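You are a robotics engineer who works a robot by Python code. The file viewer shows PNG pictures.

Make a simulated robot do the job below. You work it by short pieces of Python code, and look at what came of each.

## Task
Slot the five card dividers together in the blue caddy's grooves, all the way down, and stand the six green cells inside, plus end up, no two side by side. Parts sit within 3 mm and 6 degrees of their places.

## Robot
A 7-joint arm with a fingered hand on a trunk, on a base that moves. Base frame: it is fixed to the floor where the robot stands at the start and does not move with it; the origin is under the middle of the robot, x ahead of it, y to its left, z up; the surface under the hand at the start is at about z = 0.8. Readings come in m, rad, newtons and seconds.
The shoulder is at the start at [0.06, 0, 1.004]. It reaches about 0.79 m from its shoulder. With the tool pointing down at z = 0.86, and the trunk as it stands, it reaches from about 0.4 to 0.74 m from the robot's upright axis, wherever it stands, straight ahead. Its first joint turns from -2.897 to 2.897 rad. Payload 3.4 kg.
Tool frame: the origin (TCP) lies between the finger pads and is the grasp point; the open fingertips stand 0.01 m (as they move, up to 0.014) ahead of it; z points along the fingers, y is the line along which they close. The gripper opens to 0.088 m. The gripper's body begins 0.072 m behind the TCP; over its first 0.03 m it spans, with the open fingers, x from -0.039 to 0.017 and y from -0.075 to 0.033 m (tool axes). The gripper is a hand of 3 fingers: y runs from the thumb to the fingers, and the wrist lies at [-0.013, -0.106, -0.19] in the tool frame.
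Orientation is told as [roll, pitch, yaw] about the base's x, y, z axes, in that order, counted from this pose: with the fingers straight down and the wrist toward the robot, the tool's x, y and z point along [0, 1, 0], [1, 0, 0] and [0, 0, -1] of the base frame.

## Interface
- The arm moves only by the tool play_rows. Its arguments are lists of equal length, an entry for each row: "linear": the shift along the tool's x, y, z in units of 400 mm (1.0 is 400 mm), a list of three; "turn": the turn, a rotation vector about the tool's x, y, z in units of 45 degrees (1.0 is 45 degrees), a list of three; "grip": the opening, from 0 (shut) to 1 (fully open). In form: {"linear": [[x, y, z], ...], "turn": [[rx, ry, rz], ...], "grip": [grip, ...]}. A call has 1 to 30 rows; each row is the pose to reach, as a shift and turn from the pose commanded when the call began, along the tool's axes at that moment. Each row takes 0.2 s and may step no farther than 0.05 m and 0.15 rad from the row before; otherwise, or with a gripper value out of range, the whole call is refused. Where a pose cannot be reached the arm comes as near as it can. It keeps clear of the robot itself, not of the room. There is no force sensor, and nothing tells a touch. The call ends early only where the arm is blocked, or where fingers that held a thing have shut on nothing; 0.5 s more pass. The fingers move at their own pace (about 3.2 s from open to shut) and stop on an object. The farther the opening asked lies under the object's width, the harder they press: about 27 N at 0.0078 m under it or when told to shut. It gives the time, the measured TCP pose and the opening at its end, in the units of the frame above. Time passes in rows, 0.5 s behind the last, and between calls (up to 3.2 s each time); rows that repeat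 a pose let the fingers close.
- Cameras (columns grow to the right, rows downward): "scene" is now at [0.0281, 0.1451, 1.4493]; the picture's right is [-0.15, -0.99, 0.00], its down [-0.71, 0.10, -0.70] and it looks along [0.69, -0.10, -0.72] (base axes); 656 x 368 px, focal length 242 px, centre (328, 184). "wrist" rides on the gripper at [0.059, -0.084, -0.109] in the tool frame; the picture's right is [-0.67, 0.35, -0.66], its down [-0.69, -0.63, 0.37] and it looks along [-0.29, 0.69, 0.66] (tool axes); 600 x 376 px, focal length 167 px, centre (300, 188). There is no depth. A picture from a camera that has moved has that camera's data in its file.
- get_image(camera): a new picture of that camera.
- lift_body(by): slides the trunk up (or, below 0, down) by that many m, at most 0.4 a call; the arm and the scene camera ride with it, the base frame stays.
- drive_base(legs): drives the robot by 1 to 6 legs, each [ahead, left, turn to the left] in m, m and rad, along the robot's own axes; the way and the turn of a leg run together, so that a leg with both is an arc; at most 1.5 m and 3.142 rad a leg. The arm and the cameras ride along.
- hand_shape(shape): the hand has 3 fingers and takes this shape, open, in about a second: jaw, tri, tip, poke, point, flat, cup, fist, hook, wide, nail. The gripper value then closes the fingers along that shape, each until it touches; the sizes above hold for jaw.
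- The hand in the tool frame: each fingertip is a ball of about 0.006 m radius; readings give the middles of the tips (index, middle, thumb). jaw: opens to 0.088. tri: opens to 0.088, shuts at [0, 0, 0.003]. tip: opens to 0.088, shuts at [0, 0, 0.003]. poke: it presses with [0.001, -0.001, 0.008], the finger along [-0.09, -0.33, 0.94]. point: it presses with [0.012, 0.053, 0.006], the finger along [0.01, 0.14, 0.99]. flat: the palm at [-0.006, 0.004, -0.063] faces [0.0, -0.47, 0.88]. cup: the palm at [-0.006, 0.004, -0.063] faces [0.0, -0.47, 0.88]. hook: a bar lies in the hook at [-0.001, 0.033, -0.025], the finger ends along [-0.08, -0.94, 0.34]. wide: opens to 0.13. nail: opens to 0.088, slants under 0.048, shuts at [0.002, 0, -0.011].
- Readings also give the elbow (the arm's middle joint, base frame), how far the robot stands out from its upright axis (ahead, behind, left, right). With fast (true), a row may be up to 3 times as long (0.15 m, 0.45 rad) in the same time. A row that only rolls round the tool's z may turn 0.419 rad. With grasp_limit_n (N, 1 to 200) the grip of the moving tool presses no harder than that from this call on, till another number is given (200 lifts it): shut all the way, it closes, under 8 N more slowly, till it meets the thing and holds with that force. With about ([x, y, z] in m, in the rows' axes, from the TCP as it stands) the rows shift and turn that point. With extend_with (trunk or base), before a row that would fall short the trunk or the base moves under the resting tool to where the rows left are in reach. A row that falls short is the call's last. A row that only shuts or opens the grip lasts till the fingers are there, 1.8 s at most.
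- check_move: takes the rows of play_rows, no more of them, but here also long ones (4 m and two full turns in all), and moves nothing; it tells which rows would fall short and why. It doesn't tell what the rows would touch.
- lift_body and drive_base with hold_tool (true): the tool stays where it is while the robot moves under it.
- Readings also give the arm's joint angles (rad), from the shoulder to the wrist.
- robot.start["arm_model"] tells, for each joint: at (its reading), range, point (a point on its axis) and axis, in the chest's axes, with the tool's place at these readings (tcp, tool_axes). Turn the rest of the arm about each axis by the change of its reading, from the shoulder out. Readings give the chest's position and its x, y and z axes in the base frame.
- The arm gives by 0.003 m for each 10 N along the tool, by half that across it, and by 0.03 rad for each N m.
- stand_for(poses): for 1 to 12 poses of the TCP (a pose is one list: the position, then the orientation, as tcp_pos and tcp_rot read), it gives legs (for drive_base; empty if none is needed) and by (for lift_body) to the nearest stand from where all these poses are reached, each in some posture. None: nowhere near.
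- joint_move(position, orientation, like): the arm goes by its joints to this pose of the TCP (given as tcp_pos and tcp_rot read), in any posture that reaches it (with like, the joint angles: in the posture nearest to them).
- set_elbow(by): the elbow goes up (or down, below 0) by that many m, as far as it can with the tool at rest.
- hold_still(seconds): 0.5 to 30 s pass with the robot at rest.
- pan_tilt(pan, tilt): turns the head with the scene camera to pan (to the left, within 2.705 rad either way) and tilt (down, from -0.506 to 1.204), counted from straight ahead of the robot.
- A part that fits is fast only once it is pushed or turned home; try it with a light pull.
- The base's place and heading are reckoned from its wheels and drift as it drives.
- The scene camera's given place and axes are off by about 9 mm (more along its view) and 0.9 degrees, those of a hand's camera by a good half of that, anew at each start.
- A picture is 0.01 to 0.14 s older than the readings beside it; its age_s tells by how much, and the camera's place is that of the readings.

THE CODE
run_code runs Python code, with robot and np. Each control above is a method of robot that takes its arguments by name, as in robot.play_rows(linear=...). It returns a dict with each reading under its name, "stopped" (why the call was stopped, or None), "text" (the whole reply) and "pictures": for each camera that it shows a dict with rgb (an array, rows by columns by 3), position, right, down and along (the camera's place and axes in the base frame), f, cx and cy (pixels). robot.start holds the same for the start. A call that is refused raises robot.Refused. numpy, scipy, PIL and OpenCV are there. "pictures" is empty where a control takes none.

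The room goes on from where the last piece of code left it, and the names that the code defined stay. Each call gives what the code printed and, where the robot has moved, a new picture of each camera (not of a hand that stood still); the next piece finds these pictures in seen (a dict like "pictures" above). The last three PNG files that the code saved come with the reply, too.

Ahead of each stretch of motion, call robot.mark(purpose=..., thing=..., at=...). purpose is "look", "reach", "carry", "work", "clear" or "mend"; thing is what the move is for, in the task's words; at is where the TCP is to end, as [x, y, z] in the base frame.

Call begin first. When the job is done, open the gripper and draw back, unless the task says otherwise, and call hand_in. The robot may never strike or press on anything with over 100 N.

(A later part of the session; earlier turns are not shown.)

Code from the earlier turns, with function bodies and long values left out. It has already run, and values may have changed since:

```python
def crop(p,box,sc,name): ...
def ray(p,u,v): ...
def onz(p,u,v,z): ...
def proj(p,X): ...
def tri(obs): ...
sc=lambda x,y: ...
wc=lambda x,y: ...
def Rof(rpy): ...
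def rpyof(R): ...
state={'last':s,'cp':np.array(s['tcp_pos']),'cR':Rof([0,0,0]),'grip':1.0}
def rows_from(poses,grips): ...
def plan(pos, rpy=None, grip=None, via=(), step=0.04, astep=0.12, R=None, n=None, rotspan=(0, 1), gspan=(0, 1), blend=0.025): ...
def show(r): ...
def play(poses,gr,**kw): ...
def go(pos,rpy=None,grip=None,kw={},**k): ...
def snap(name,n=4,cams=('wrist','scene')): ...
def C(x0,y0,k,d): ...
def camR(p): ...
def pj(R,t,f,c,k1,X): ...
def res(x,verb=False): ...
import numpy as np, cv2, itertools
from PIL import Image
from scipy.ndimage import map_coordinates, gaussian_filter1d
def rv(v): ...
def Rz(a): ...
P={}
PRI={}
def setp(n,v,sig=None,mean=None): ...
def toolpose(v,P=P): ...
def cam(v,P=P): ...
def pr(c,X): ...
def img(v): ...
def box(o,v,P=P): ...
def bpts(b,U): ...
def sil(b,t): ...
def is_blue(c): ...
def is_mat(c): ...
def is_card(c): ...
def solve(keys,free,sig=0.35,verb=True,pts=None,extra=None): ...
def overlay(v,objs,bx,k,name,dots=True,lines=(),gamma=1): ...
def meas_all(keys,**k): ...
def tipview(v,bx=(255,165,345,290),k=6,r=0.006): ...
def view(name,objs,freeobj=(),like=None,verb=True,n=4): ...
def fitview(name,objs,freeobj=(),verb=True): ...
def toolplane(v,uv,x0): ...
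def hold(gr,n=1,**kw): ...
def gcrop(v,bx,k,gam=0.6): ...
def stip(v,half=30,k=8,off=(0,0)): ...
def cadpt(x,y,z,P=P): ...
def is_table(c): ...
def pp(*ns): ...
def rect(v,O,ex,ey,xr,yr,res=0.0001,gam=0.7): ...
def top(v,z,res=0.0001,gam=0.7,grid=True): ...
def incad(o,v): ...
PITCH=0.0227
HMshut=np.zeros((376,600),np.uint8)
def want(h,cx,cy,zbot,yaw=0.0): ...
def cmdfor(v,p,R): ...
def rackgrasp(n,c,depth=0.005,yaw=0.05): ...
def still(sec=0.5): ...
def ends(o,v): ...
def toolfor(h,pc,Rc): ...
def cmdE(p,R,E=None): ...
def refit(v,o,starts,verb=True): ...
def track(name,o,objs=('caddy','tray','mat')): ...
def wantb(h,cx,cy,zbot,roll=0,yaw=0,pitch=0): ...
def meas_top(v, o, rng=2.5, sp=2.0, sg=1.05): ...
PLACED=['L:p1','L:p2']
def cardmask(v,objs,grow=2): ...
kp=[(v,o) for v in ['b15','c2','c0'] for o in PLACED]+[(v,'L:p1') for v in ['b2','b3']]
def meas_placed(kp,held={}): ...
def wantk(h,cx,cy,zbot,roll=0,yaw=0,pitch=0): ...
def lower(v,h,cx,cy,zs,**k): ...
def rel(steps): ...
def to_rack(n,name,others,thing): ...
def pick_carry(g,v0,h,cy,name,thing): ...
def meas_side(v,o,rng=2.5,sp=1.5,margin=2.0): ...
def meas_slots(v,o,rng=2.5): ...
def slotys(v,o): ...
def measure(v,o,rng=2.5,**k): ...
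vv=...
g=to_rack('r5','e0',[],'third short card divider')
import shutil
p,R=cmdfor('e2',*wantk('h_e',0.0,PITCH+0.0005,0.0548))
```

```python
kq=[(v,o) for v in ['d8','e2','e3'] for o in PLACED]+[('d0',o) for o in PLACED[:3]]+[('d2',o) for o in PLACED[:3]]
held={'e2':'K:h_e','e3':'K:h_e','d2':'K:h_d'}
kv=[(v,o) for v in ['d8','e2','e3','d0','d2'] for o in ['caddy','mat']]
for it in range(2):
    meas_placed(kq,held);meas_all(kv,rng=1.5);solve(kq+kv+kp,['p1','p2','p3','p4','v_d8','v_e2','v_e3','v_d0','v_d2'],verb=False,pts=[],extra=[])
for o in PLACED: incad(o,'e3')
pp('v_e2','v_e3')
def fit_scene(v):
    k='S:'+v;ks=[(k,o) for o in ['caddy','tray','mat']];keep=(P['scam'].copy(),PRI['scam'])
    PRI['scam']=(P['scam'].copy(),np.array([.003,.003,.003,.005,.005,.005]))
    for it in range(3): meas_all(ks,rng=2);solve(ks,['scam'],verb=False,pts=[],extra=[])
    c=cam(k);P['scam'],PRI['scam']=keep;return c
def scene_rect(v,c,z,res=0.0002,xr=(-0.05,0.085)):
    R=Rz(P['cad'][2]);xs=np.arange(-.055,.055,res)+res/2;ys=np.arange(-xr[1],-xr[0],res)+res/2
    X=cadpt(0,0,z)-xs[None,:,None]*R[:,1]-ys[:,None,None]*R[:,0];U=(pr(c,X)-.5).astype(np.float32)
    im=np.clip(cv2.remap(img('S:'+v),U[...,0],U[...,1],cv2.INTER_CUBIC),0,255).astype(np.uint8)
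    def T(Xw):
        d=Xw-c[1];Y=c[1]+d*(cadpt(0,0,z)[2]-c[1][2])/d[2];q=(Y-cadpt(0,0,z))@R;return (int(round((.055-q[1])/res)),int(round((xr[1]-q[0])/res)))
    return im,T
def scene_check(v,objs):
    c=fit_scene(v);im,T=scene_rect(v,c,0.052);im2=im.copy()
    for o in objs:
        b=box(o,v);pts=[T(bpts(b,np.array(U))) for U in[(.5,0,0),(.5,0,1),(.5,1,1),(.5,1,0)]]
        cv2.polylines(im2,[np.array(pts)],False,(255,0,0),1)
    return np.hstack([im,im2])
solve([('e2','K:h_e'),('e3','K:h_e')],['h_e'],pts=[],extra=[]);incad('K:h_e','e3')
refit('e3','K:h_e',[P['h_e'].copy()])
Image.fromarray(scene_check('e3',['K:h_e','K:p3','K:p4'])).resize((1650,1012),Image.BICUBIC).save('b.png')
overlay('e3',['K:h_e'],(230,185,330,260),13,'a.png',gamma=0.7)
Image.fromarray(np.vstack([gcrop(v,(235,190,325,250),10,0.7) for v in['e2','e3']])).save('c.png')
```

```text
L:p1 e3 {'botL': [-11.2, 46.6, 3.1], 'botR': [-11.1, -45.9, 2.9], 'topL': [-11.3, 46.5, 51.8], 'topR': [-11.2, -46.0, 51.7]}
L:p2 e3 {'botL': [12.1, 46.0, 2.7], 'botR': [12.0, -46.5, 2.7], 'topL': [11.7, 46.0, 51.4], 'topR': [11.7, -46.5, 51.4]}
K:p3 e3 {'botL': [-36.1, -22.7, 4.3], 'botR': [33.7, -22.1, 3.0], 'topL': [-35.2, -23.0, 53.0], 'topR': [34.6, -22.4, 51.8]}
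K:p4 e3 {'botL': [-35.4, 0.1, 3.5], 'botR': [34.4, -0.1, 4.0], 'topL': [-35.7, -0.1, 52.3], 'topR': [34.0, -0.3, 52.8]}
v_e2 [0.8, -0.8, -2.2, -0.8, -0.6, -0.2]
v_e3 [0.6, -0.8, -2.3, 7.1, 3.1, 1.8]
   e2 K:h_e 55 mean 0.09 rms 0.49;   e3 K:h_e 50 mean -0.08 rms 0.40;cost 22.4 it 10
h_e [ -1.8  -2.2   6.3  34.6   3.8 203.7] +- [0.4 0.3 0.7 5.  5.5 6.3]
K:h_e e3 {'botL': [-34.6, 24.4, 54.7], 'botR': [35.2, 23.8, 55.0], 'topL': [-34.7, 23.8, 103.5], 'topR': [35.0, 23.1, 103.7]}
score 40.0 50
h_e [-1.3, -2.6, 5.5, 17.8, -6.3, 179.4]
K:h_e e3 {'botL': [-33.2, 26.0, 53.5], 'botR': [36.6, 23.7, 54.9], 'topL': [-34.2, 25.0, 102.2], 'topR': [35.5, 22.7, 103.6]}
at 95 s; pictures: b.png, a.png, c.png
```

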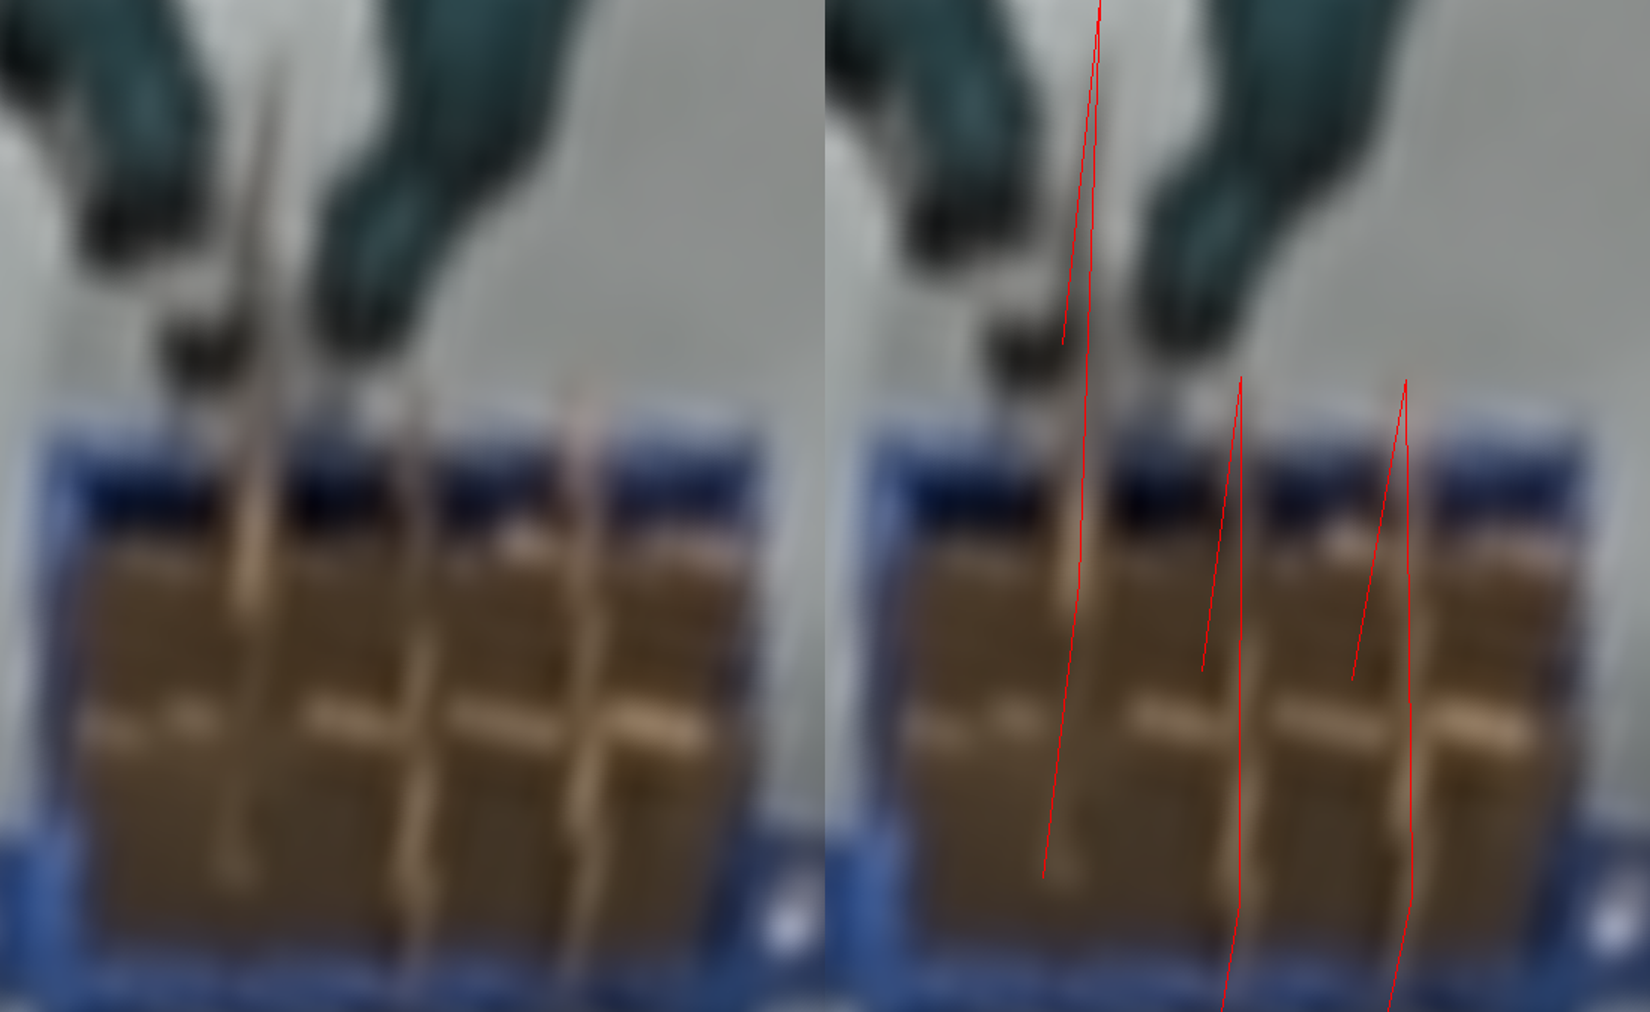

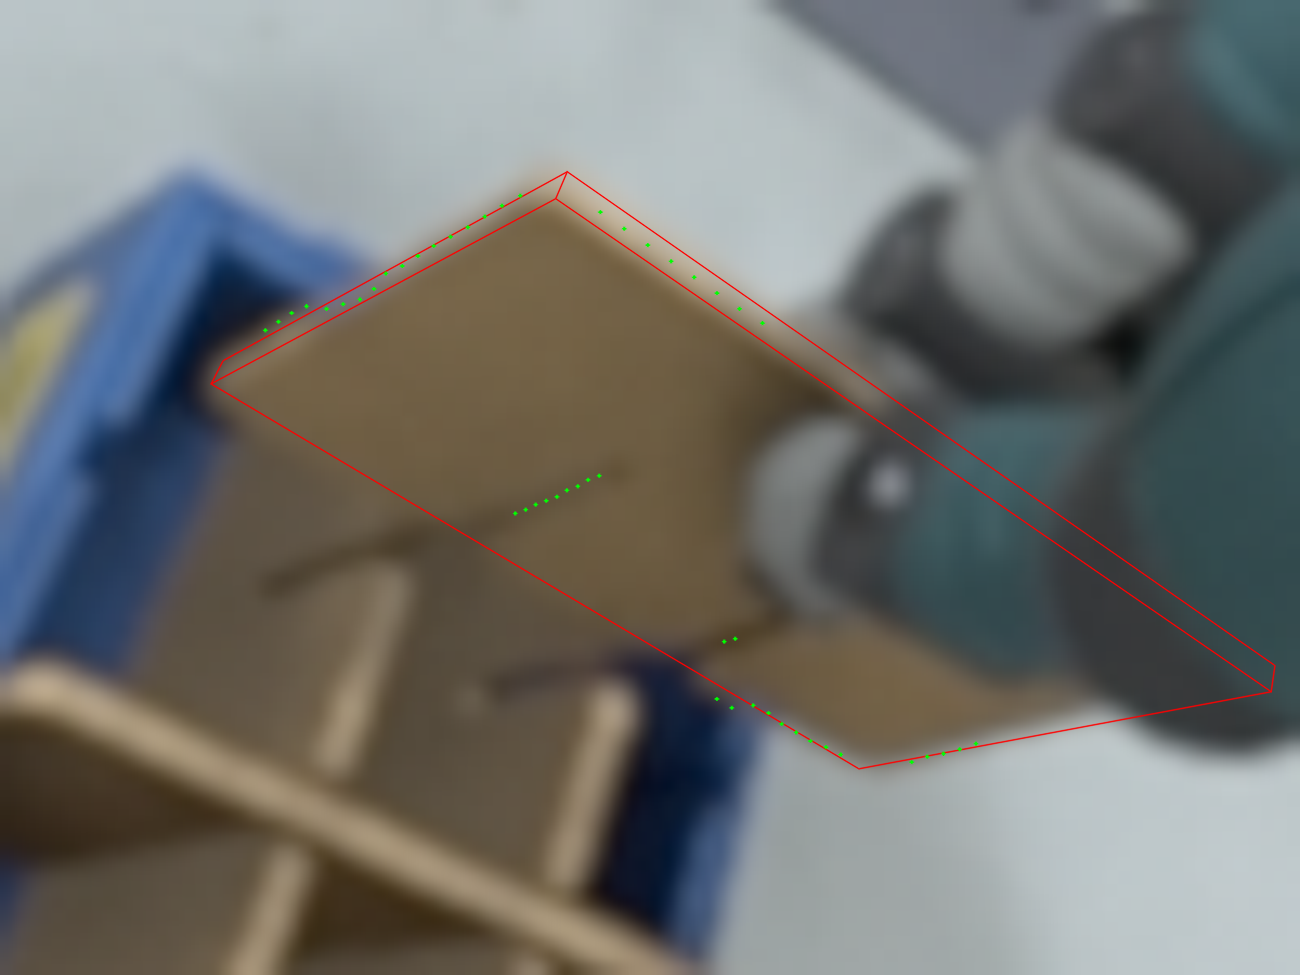

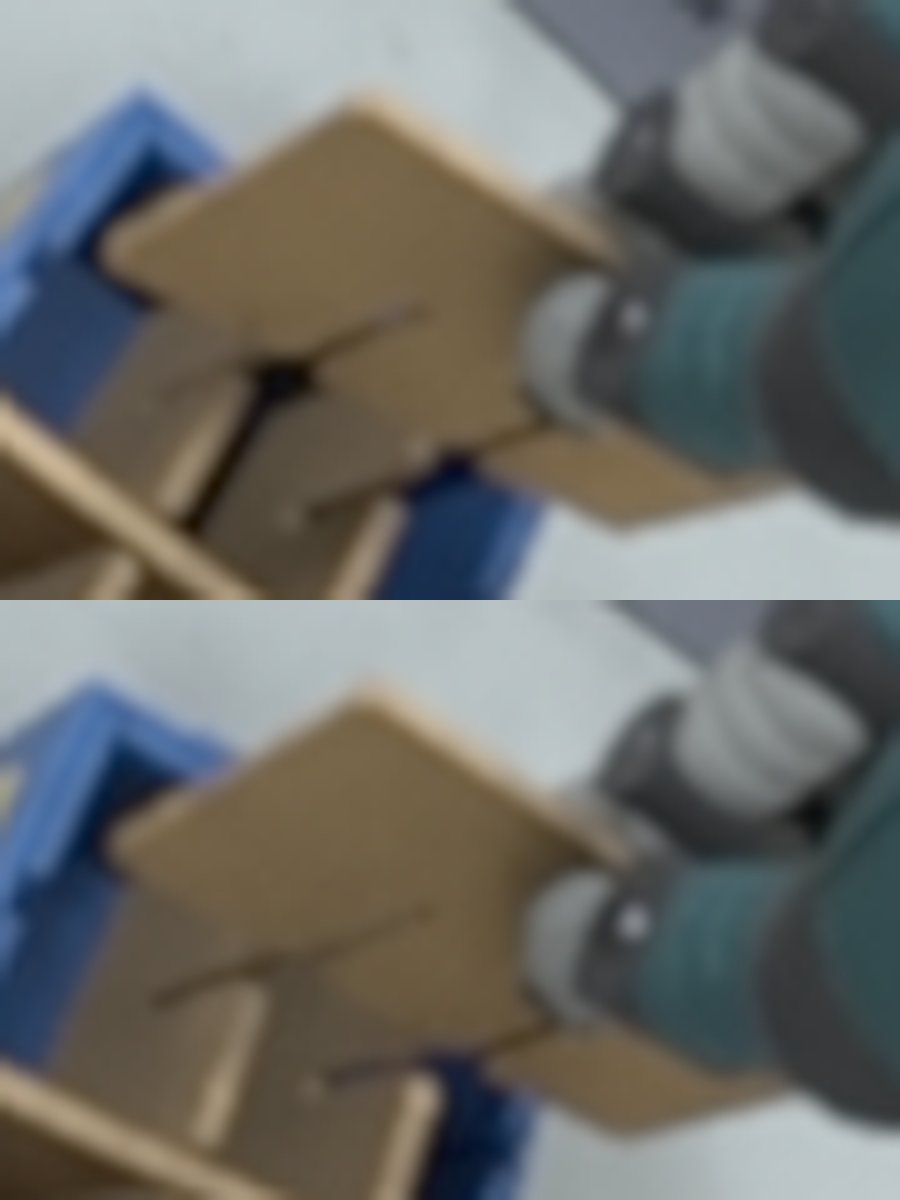

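```python
import inspect
def meas_side(v,o,rng=2.5,sp=1.2,margin=2.0):
    I=img(v);c=cam(v);b=box(o,v);ctr=pr(c,bpts(b,np.full(3,.5)));out=[];ss=np.arange(-rng-4,rng+3.01,0.1)
    for a,e,k in sil(b,c[1]):
        if k!=1 or min(a[2],e[2])>0.99: continue
        A,B=pr(c,bpts(b,a)),pr(c,bpts(b,e));L=np.linalg.norm(B-A)
        if L<2*margin+2: continue
        n=np.array([B[1]-A[1],A[0]-B[0]])/L
        if n@(A-ctr)<0: n=-n
        for t in np.linspace(margin/L,1-margin/L,int(L/sp)):
            U=a+t*(e-a);u=pr(c,bpts(b,U))
            if HMshut[int(u[1]),int(u[0])] or 0.001<U[2]<0.11: continue
            yy=(U[1]-.5)*2*b[3][1]
            if o[0]=='K' and U[2]<.01 and abs(abs(yy)-.01135)<0.006: continue
            pts=u+ss[:,None]*n-0.5
            pf=np.stack([map_coordinates(I[...,ch],[pts[:,1],pts[:,0]],order=1) for ch in range(3)],1);pl_=(pf/255)**2.2
            g=pf[:,0]-pf[:,2]
            if g[:15].min()<12: continue
            j=np.nonzero(g<0.4*g[:15].mean())[0]
            if not len(j): continue
            i=j[0];ok=True
            for it in range(3):
                if i<20 or i>len(ss)-20: ok=False;break
                ci,co=pf[i-18],pf[i+18];d=pl_[i+18]-pl_[i-18];q=(pl_[i-18:i+19]-pl_[i-18])@d/(d@d);i=i-18+int(np.nonzero(q>=0.5)[0][0])
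            if not ok or abs(ss[i])>rng or co[2]-co[0]<-3 or ci[0]-ci[2]<14: continue
            out.append(np.r_[U,u+(ss[i]-0.05)*n,n])
    return np.array(out).reshape(-1,7)
for v in ['c3','c4']: refit(v,'K:h_c',[np.array([-0.8,-1.1,5.2,-2.1,95.7,-18.5])*1e-3])
refit('d5','K:h_d',[np.array([-0.2,-0.7,6.0,-0.8,43.2,30.1])*1e-3])
for v in ['e2','e3']: refit(v,'K:h_e',[np.array([-1.6,-2.5,6.1,30,10,195])*1e-3])
solve([('e2','K:h_e'),('e3','K:h_e')],['h_e'],pts=[],extra=[]);incad('K:h_e','e3')
```

```text
score 53.8 56
h_c [-0.6, -1.6, 4.4, -2.9, 88.5, -33.8]
K:h_c c3 {'botL': [-33.6, -21.7, 52.2], 'botR': [36.1, -23.5, 51.9], 'topL': [-33.4, -22.0, 100.9], 'topR': [36.3, -23.7, 100.6]}
score 30.6 31
h_c [-0.8, -1.4, 5.2, -10.5, 94.3, -22.4]
K:h_c c4 {'botL': [-34.2, -21.1, 43.1], 'botR': [35.6, -21.5, 43.3], 'topL': [-34.3, -21.1, 91.9], 'topR': [35.5, -21.5, 92.1]}
score 37.5 38
h_d [-0.1, -1.2, 5.5, 20.1, 69.8, 32.5]
K:h_d d5 {'botL': [-34.8, 0.1, 38.9], 'botR': [34.9, -0.2, 37.5], 'topL': [-33.9, 1.1, 87.7], 'topR': [35.9, 0.8, 86.3]}
score 54.4 64
h_e [-1.8, -1.6, 5.9, 15.1, 2.9, 206.6]
K:h_e e2 {'botL': [-33.9, 17.0, 59.5], 'botR': [34.4, 31.0, 58.8], 'topL': [-32.8, 14.3, 108.2], 'topR': [35.5, 28.3, 107.5]}
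score 54.8 59
h_e [-1.4, -2.2, 5.4, 8.6, -4.3, 171.1]
K:h_e e3 {'botL': [-33.0, 26.2, 53.0], 'botR': [36.7, 23.3, 55.1], 'topL': [-34.5, 25.3, 101.8], 'topR': [35.2, 22.4, 103.8]}
   e2 K:h_e 64 mean 0.07 rms 0.30;   e3 K:h_e 59 mean -0.16 rms 0.30;cost 19.9 it 11
h_e [ -1.6  -1.8   5.9  16.4   6.6 198. ] +- [0.4 0.2 0.6 4.  4.3 4.8]
K:h_e e3 {'botL': [-34.0, 24.6, 53.7], 'botR': [35.7, 23.6, 55.2], 'topL': [-35.1, 24.3, 102.5], 'topR': [34.7, 23.2, 104.0]}
at 95 s; pictures: none, as the robot has not moved
```

```python
P['h_e']=np.array([-1.5,-2.1,5.8,20,6,191])*1e-3;incad('K:h_e','e3')
robot.mark(purpose='work',thing='third short card divider',at=wantk('h_e',0,PITCH,0.019)[0].tolist())
lower('e3','h_e',0.0002,PITCH+0.0004,[0.0532,0.0508,0.047,0.043])
e=track('e4','K:h_e',('caddy','mat'))
overlay('e4',['K:h_e','caddy'],(210,175,335,290),10,'a.png',gamma=0.7)
Image.fromarray(scene_check('e4',['K:h_e','K:p3','K:p4'])).save('b.png')
```

```text
K:h_e e3 {'botL': [-33.9, 25.0, 53.8], 'botR': [35.9, 23.4, 55.0], 'topL': [-34.7, 24.5, 102.6], 'topR': [35.0, 23.0, 103.8]}
t 96.3 stopped None pos [0.4973, 0.1216, 0.8877] rot [-0.026, -0.002, 1.425] w 0.0 cmd [0.4947 0.1235 0.8899] [-2.300e-02 -1.000e-03  1.428e+00]
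   tips [[0.0053, 0.0031, 0.0037], [-0.0103, 0.0065, 0.0028], [-0.0009, -0.0063, 0.0014]] q [0.798, 0.846, 1.161, 1.674, -0.188, 0.831, -1.215] chest [-0.0016, 0.001, 1.0071]
reading-cmd [ 2.3 -2.2 -2.2  0.3 -2.7 -2.9]
v_e4 [1.5, -1.1, -2.4, 1.5, -1.7, -1.7]
score 45.7 51
h_e [-1.6, -1.9, 6.0, 9.0, -5.8, 165.6]
K:h_e e4 {'botL': [-33.2, 24.0, 42.6], 'botR': [36.5, 22.0, 43.7], 'topL': [-34.0, 23.7, 91.3], 'topR': [35.7, 21.7, 92.5]}
at 96 s; pictures: scene, wrist, a.png, b.png
```

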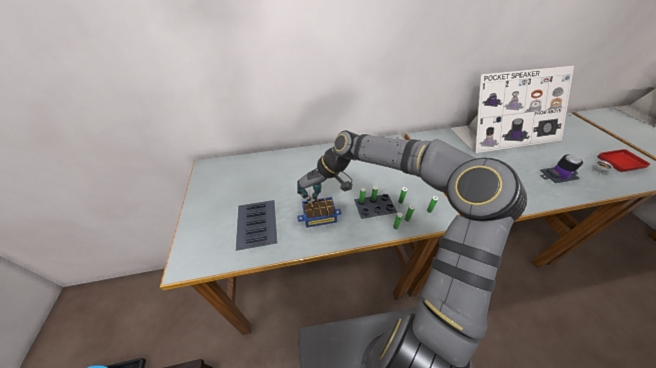

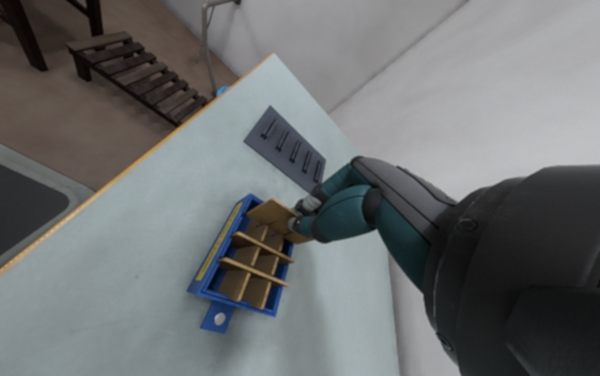

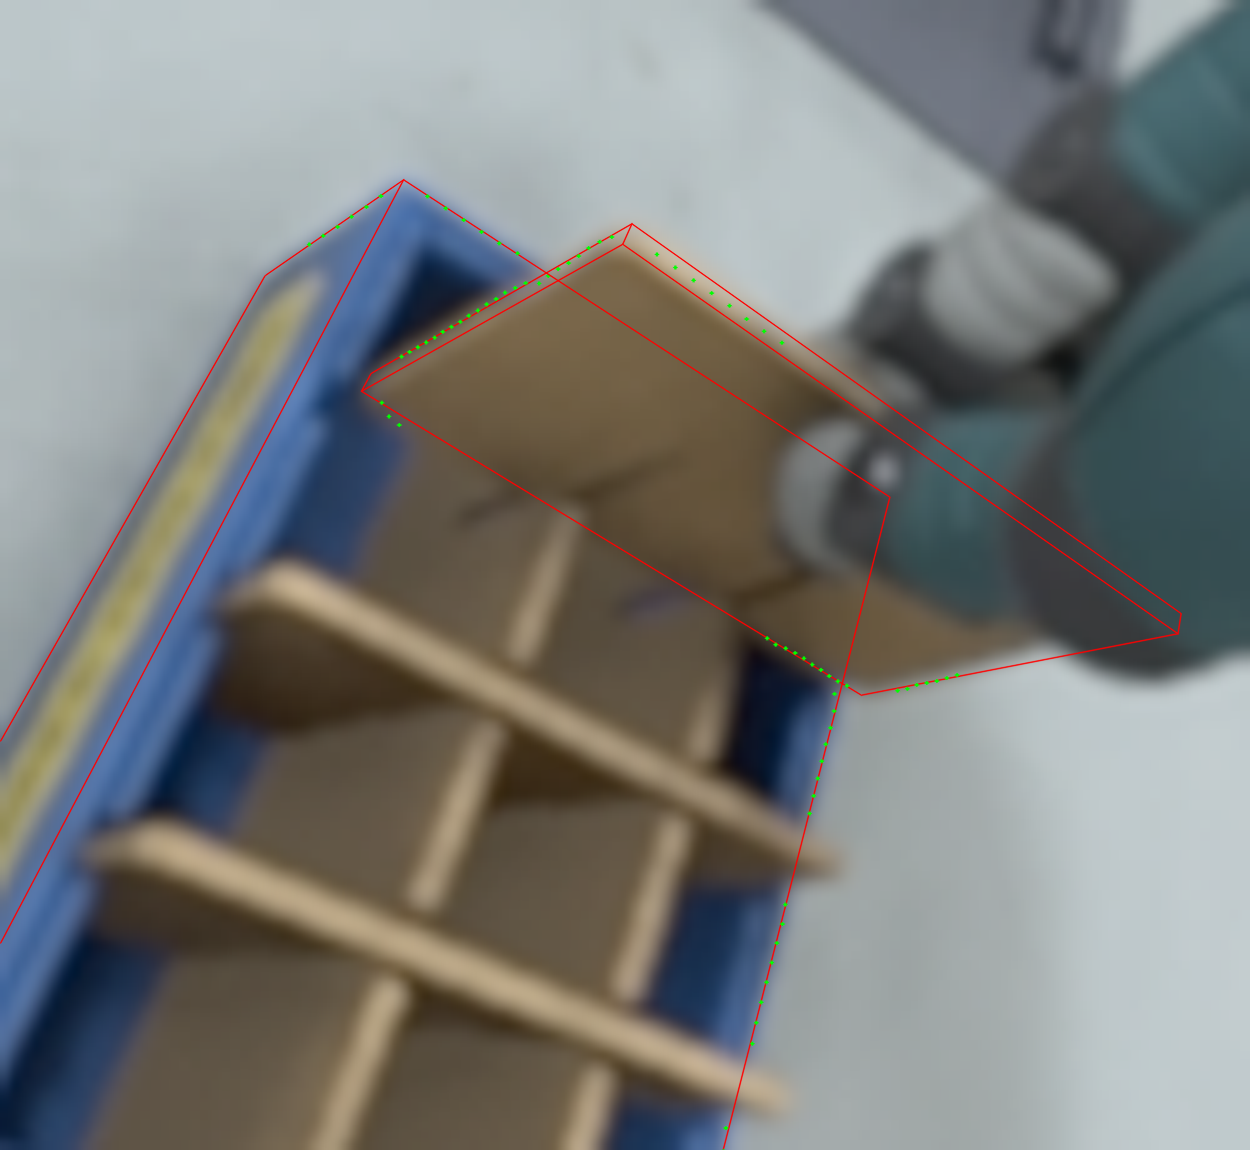

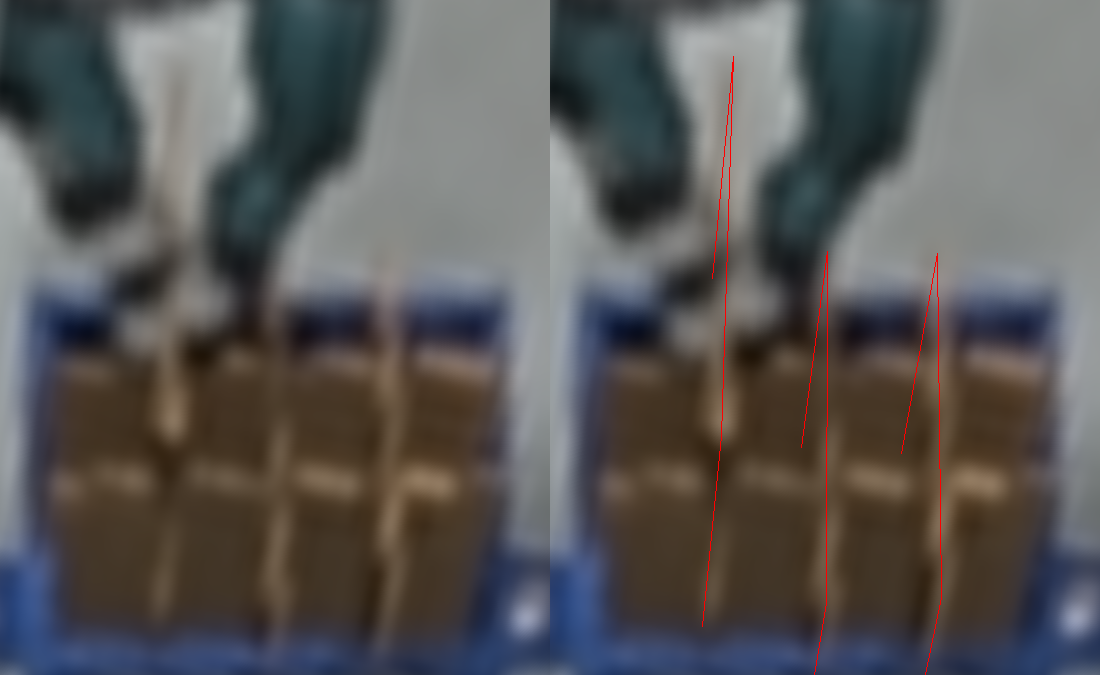

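```python
rel([(-0.6,0.1,-3),(-0.8,0.2,-6.5),(-0.8,0.2,-9.5),(-0.8,0.2,-12)])
e=track('e5','K:h_e',('caddy','mat'))
overlay('e5',['K:h_e','caddy'],(210,175,335,290),10,'a.png',gamma=0.7)
```

```text
t 97.4 stopped None pos [0.4936, 0.1222, 0.8781] rot [-0.029, -0.002, 1.426] w 0.0 cmd [0.4939 0.1237 0.8779] [-2.300e-02 -1.000e-03  1.428e+00]
   tips [[0.0053, 0.0031, 0.0037], [-0.0103, 0.0065, 0.0028], [-0.0009, -0.0063, 0.0014]] q [0.796, 0.859, 1.148, 1.691, -0.195, 0.803, -1.222] chest [-0.0021, 0.0009, 1.0072]
reading-cmd [ 0.  -1.5 -0.2 -0.1 -5.6 -1.9]
v_e5 [0.1, -1.1, -0.4, 1.5, -3.2, -2.1]
score 39.0 47
h_e [-1.3, -0.3, 7.2, -55.8, 22.9, 152.7]
K:h_e e5 {'botL': [-33.8, 23.6, 31.7], 'botR': [35.7, 20.7, 37.3], 'topL': [-37.7, 25.1, 80.3], 'topR': [31.8, 22.2, 85.9]}
at 97 s; pictures: scene, wrist, a.png
```

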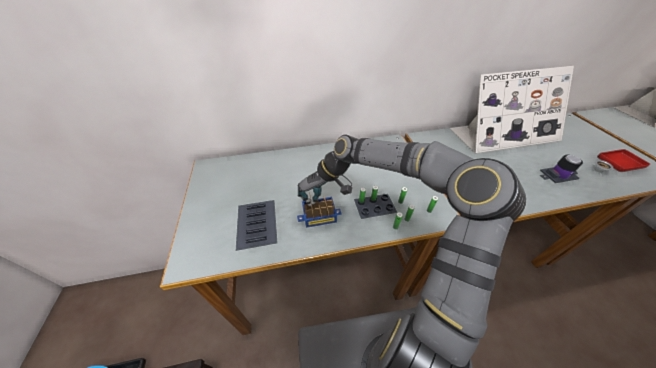

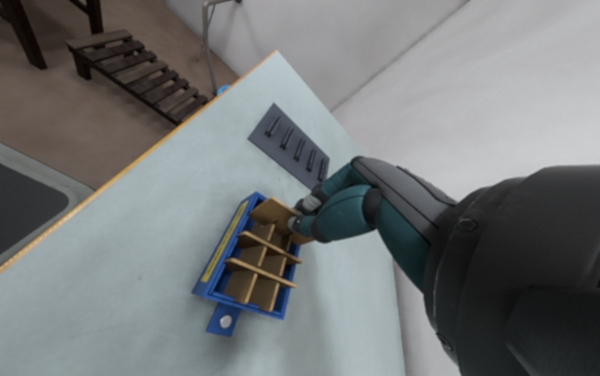

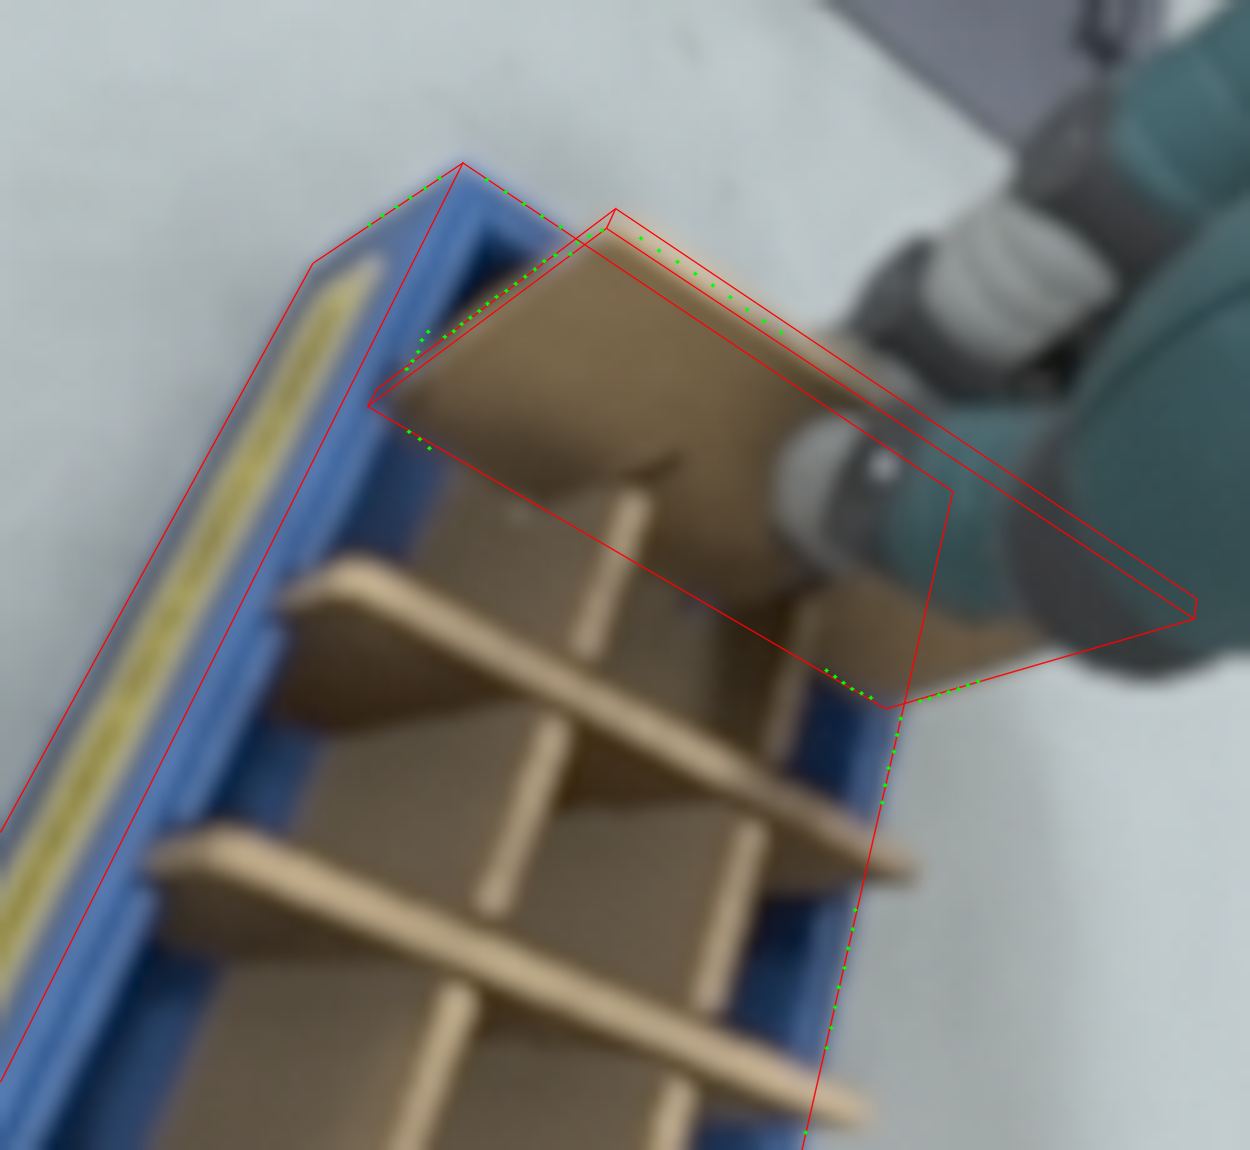

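```python
robot.mark(purpose='mend',thing='third short card divider',at=(state['cp']+[0,0,0.006]).tolist())
P['h_e']=np.array([-1.6,-1.9,6.0,5,0,163])*1e-3
p,R=cmdfor('e4',*wantk('h_e',0.0001,PITCH+0.0005,0.0375));print(p-state['cp'])
go(p,R=R,n=2,rotspan=(0.3,1))
e=track('e6','K:h_e',('caddy','mat'))
overlay('e6',['K:h_e','caddy'],(210,175,335,290),10,'a.png',gamma=0.7)
Image.fromarray(scene_check('e6',['K:h_e','K:p3','K:p4'])).save('b.png')
Image.fromarray(top('e6',P['cadD'][2])).save('c.png')
```

```text
[-0.00017395  0.00018579  0.00639265]
t 98.4 stopped None pos [0.4938, 0.1214, 0.8822] rot [-0.005, -0.003, 1.459] w 0.0 cmd [0.4937 0.1238 0.8843] [-3.000e-03  1.000e-03  1.459e+00]
   tips [[0.0053, 0.0031, 0.0037], [-0.0103, 0.0065, 0.0028], [-0.0009, -0.0063, 0.0014]] q [0.778, 0.876, 1.148, 1.644, -0.194, 0.869, -1.239] chest [-0.0016, 0.001, 1.007]
reading-cmd [ 0.8 -2.6 -2.5  4.1 -2.  -0.3]
v_e6 [0.8, -1.9, -2.6, 5.0, 0.5, 0.6]
score 40.4 49
h_e [-1.4, -0.8, 7.1, -41.2, 17.3, 152.3]
K:h_e e6 {'botL': [-34.5, 22.2, 37.0], 'botR': [35.2, 21.6, 40.0], 'topL': [-36.6, 23.1, 85.7], 'topR': [33.2, 22.5, 88.7]}
at 98 s; pictures: scene, wrist, a.png, b.png, c.png
```

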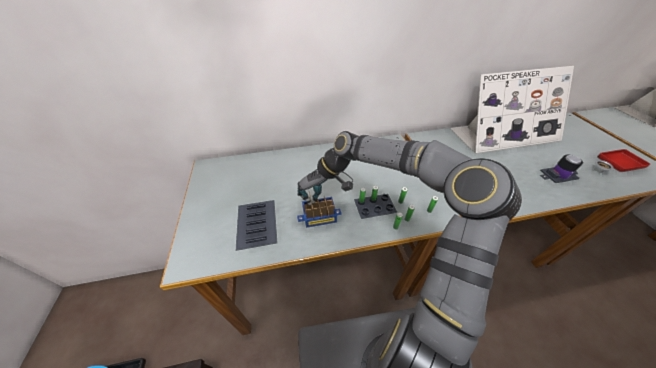

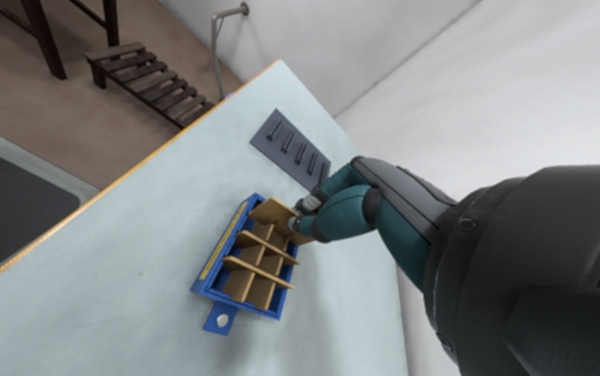

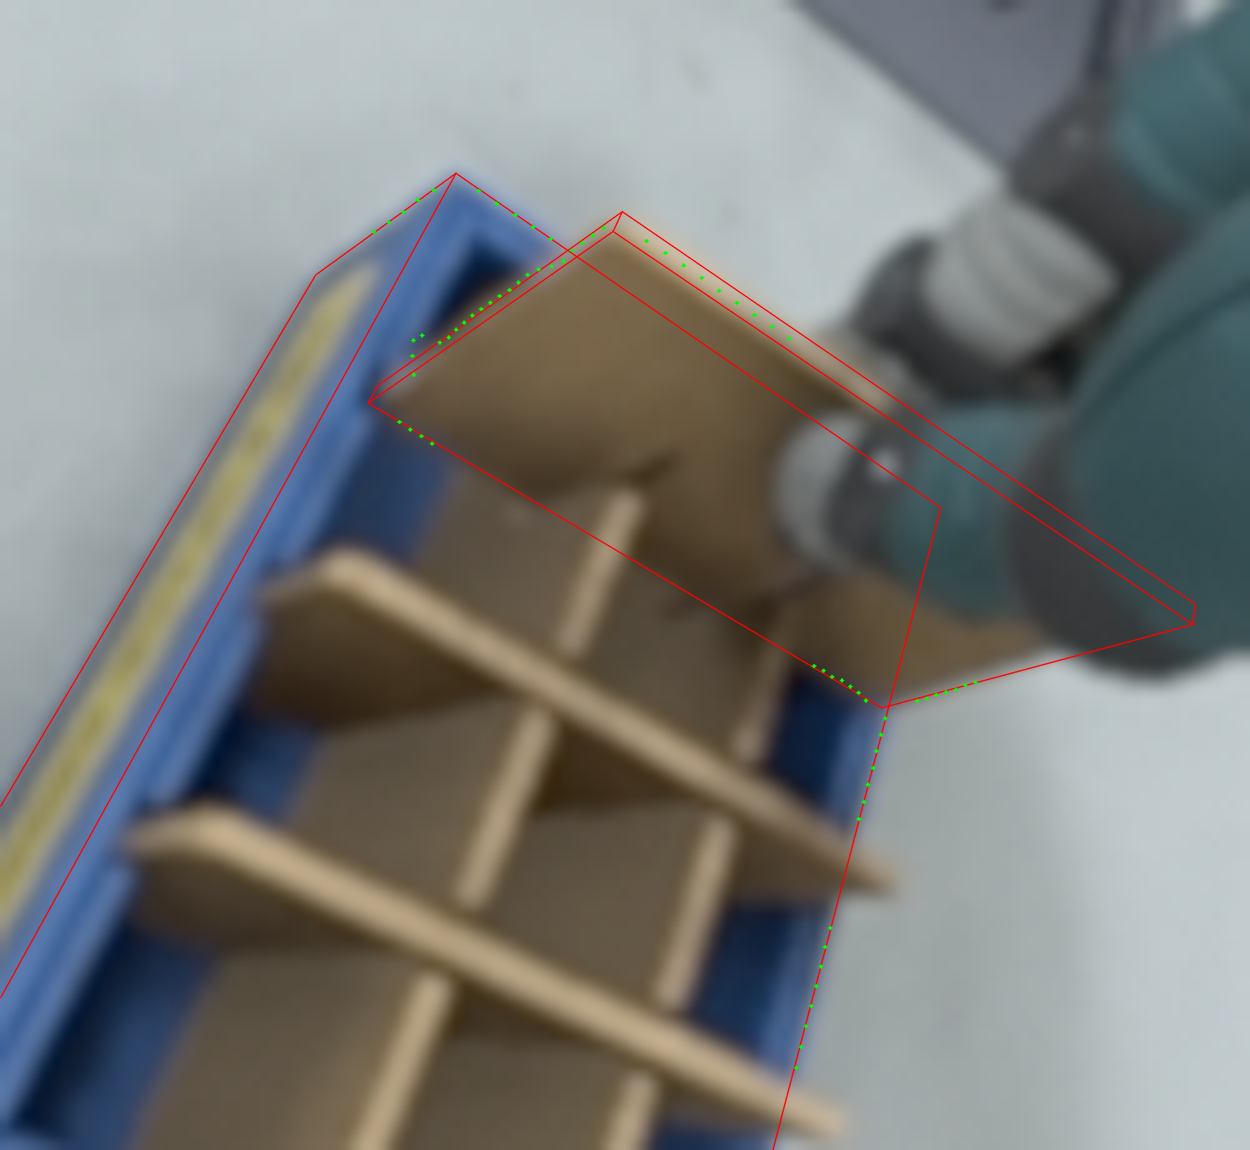

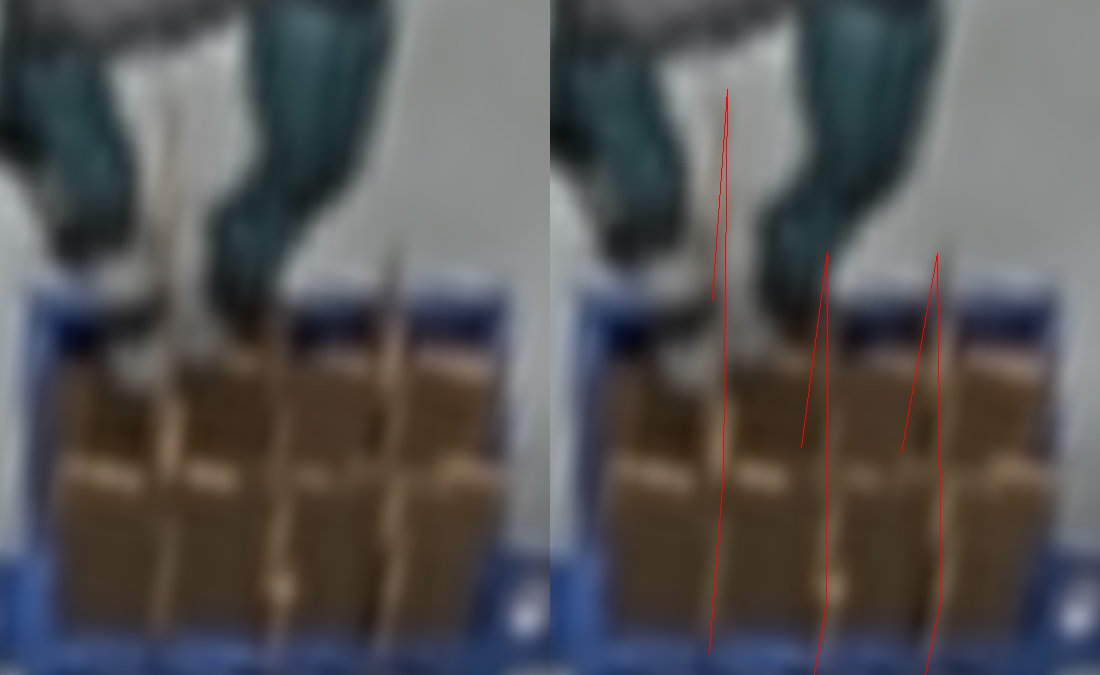

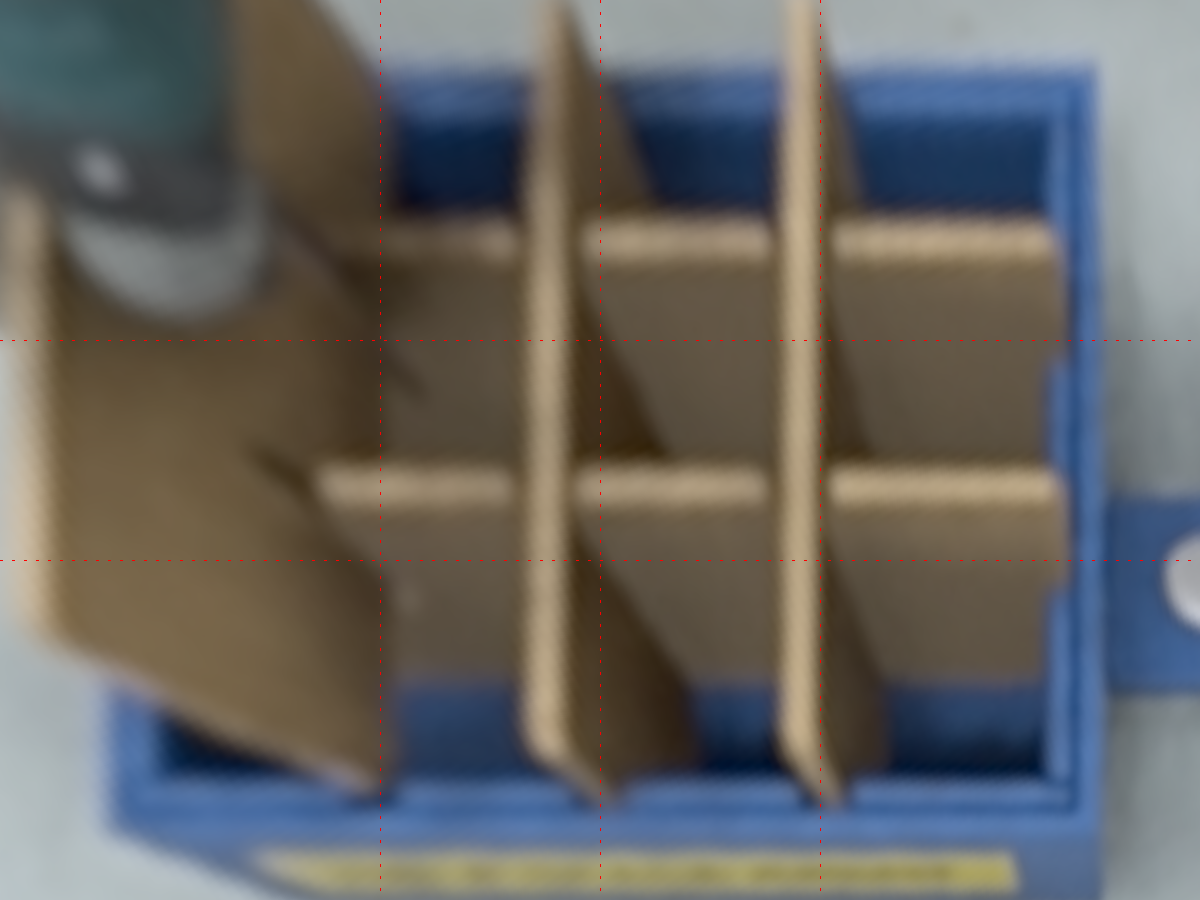

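```python
PRI['h_e']=(np.array([-0.8,-1.5,5.7,-30,10,160])*1e-3,np.array([0.001,0.003,0.0003,0.1,0.1,0.15]))
for v in ['e5','e6']: refit(v,'K:h_e',[P['h_e'].copy(),P['h_e']+[0,0,0,-.015,0,0]])
robot.mark(purpose='work',thing='third short card divider',at=wantk('h_e',0,PITCH,0.019)[0].tolist())
lower('e6','h_e',-0.0001,PITCH+0.0004,[0.0372,0.0360,0.0340,0.0320])
e=track('e7','K:h_e',('caddy','mat'))
overlay('e7',['K:h_e','caddy'],(210,175,335,290),10,'a.png',gamma=0.7)
```

```text
score 37.4 48
h_e [-0.4, -0.4, 5.9, -62.7, 28.5, 147.2]
K:h_e e5 {'botL': [-33.2, 24.3, 30.2], 'botR': [36.3, 21.0, 36.3], 'topL': [-37.3, 26.1, 78.8], 'topR': [32.1, 22.9, 84.9]}
score 38.9 50
h_e [-0.5, -0.9, 5.9, -53.6, 22.8, 145.4]
K:h_e e6 {'botL': [-33.7, 23.0, 35.4], 'botR': [36.0, 21.9, 39.2], 'topL': [-36.3, 24.2, 84.1], 'topR': [33.3, 23.1, 87.9]}
t 99.5 stopped None pos [0.4968, 0.1229, 0.8767] rot [0.055, -0.012, 1.473] w 0.0 cmd [0.4948 0.1235 0.8792] [ 0.054 -0.014  1.474]
   tips [[0.0053, 0.0031, 0.0037], [-0.0103, 0.0065, 0.0028], [0.0, -0.0046, 0.002]] q [0.738, 0.923, 1.126, 1.576, -0.187, 0.939, -1.237] chest [-0.0018, 0.001, 1.0071]
reading-cmd [ 1.4 -0.9 -1.4 -1.8  1.  -1.1]
v_e7 [0.7, -0.7, -1.8, -0.3, 2.4, 0.1]
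score 38.6 51
h_e [0.3, -1.2, 5.9, -34.5, 65.0, 131.9]
K:h_e e7 {'botL': [-35.8, 23.2, 33.7], 'botR': [33.9, 22.3, 32.0], 'topL': [-34.6, 25.5, 82.4], 'topR': [35.1, 24.5, 80.7]}
at 99 s; pictures: scene, wrist, a.png
```

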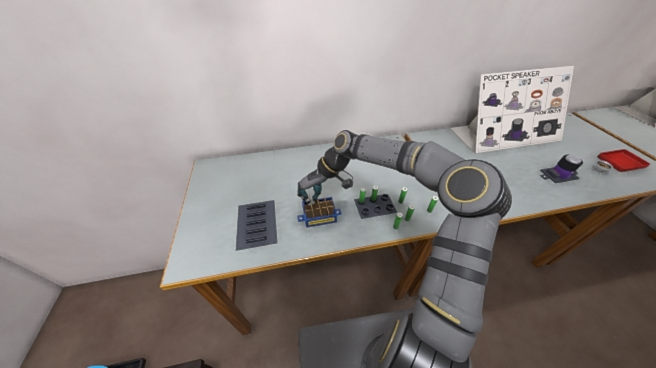

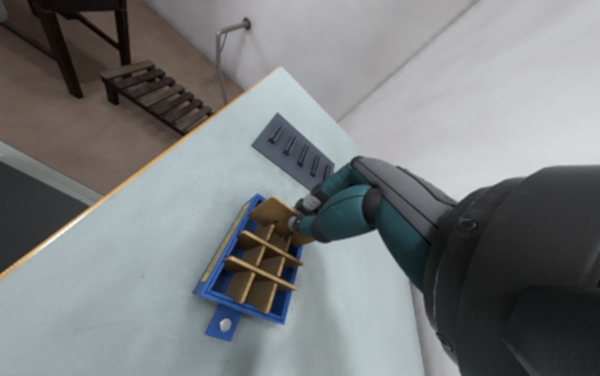

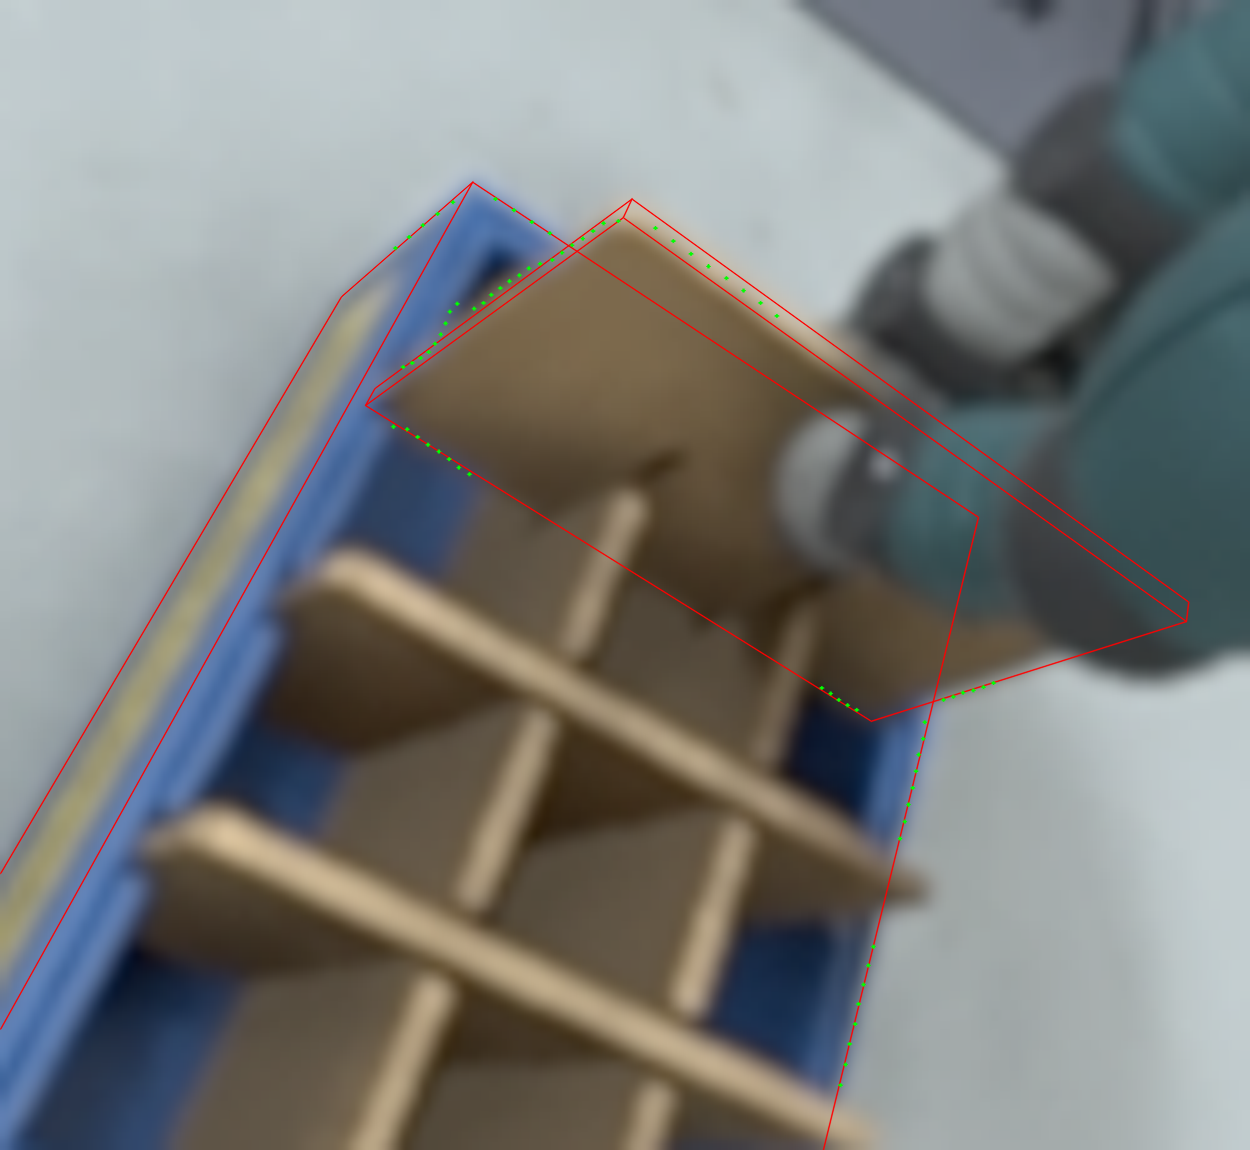

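```python
P['h_e']=np.array([0.2,-1.1,5.9,-40,55,135])*1e-3
ps=[cmdfor('e7',*wantk('h_e',x,PITCH+0.0003,z,ro,0.003)) for x,z,ro in [(0.0003,0.0337,0.018),(0.0004,0.0322,0.01),(0.0003,0.0303,0.003),(0.0002,0.0283,0)]]
play(ps,[0]*4)
e=track('e8','K:h_e',('caddy','mat'))
overlay('e8',['K:h_e','caddy'],(210,175,335,290),10,'a.png',gamma=0.7)
```

```text
t 100.7 stopped None pos [0.4966, 0.121, 0.8759] rot [0.04, -0.054, 1.486] w 0.0 cmd [0.4951 0.1217 0.8747] [ 0.041 -0.053  1.487]
   tips [[0.0052, 0.0037, 0.0042], [-0.0103, 0.0065, 0.0025], [0.0, -0.0046, 0.002]] q [0.778, 0.963, 1.162, 1.587, -0.197, 0.93, -1.269] chest [0.0001, 0.0004, 1.0071]
reading-cmd [ 1.1 -1.3  1.3  1.2 -1.4 -1.5]
v_e8 [1.0, -0.8, 1.0, 2.9, 0.8, -1.3]
score 35.1 46
h_e [2.4, -1.7, 6.0, -17.6, 85.0, 112.2]
K:h_e e8 {'botL': [-34.6, 24.5, 32.1], 'botR': [35.1, 23.1, 30.5], 'topL': [-33.5, 25.7, 80.9], 'topR': [36.3, 24.3, 79.3]}
at 101 s; pictures: scene, wrist, a.png
```

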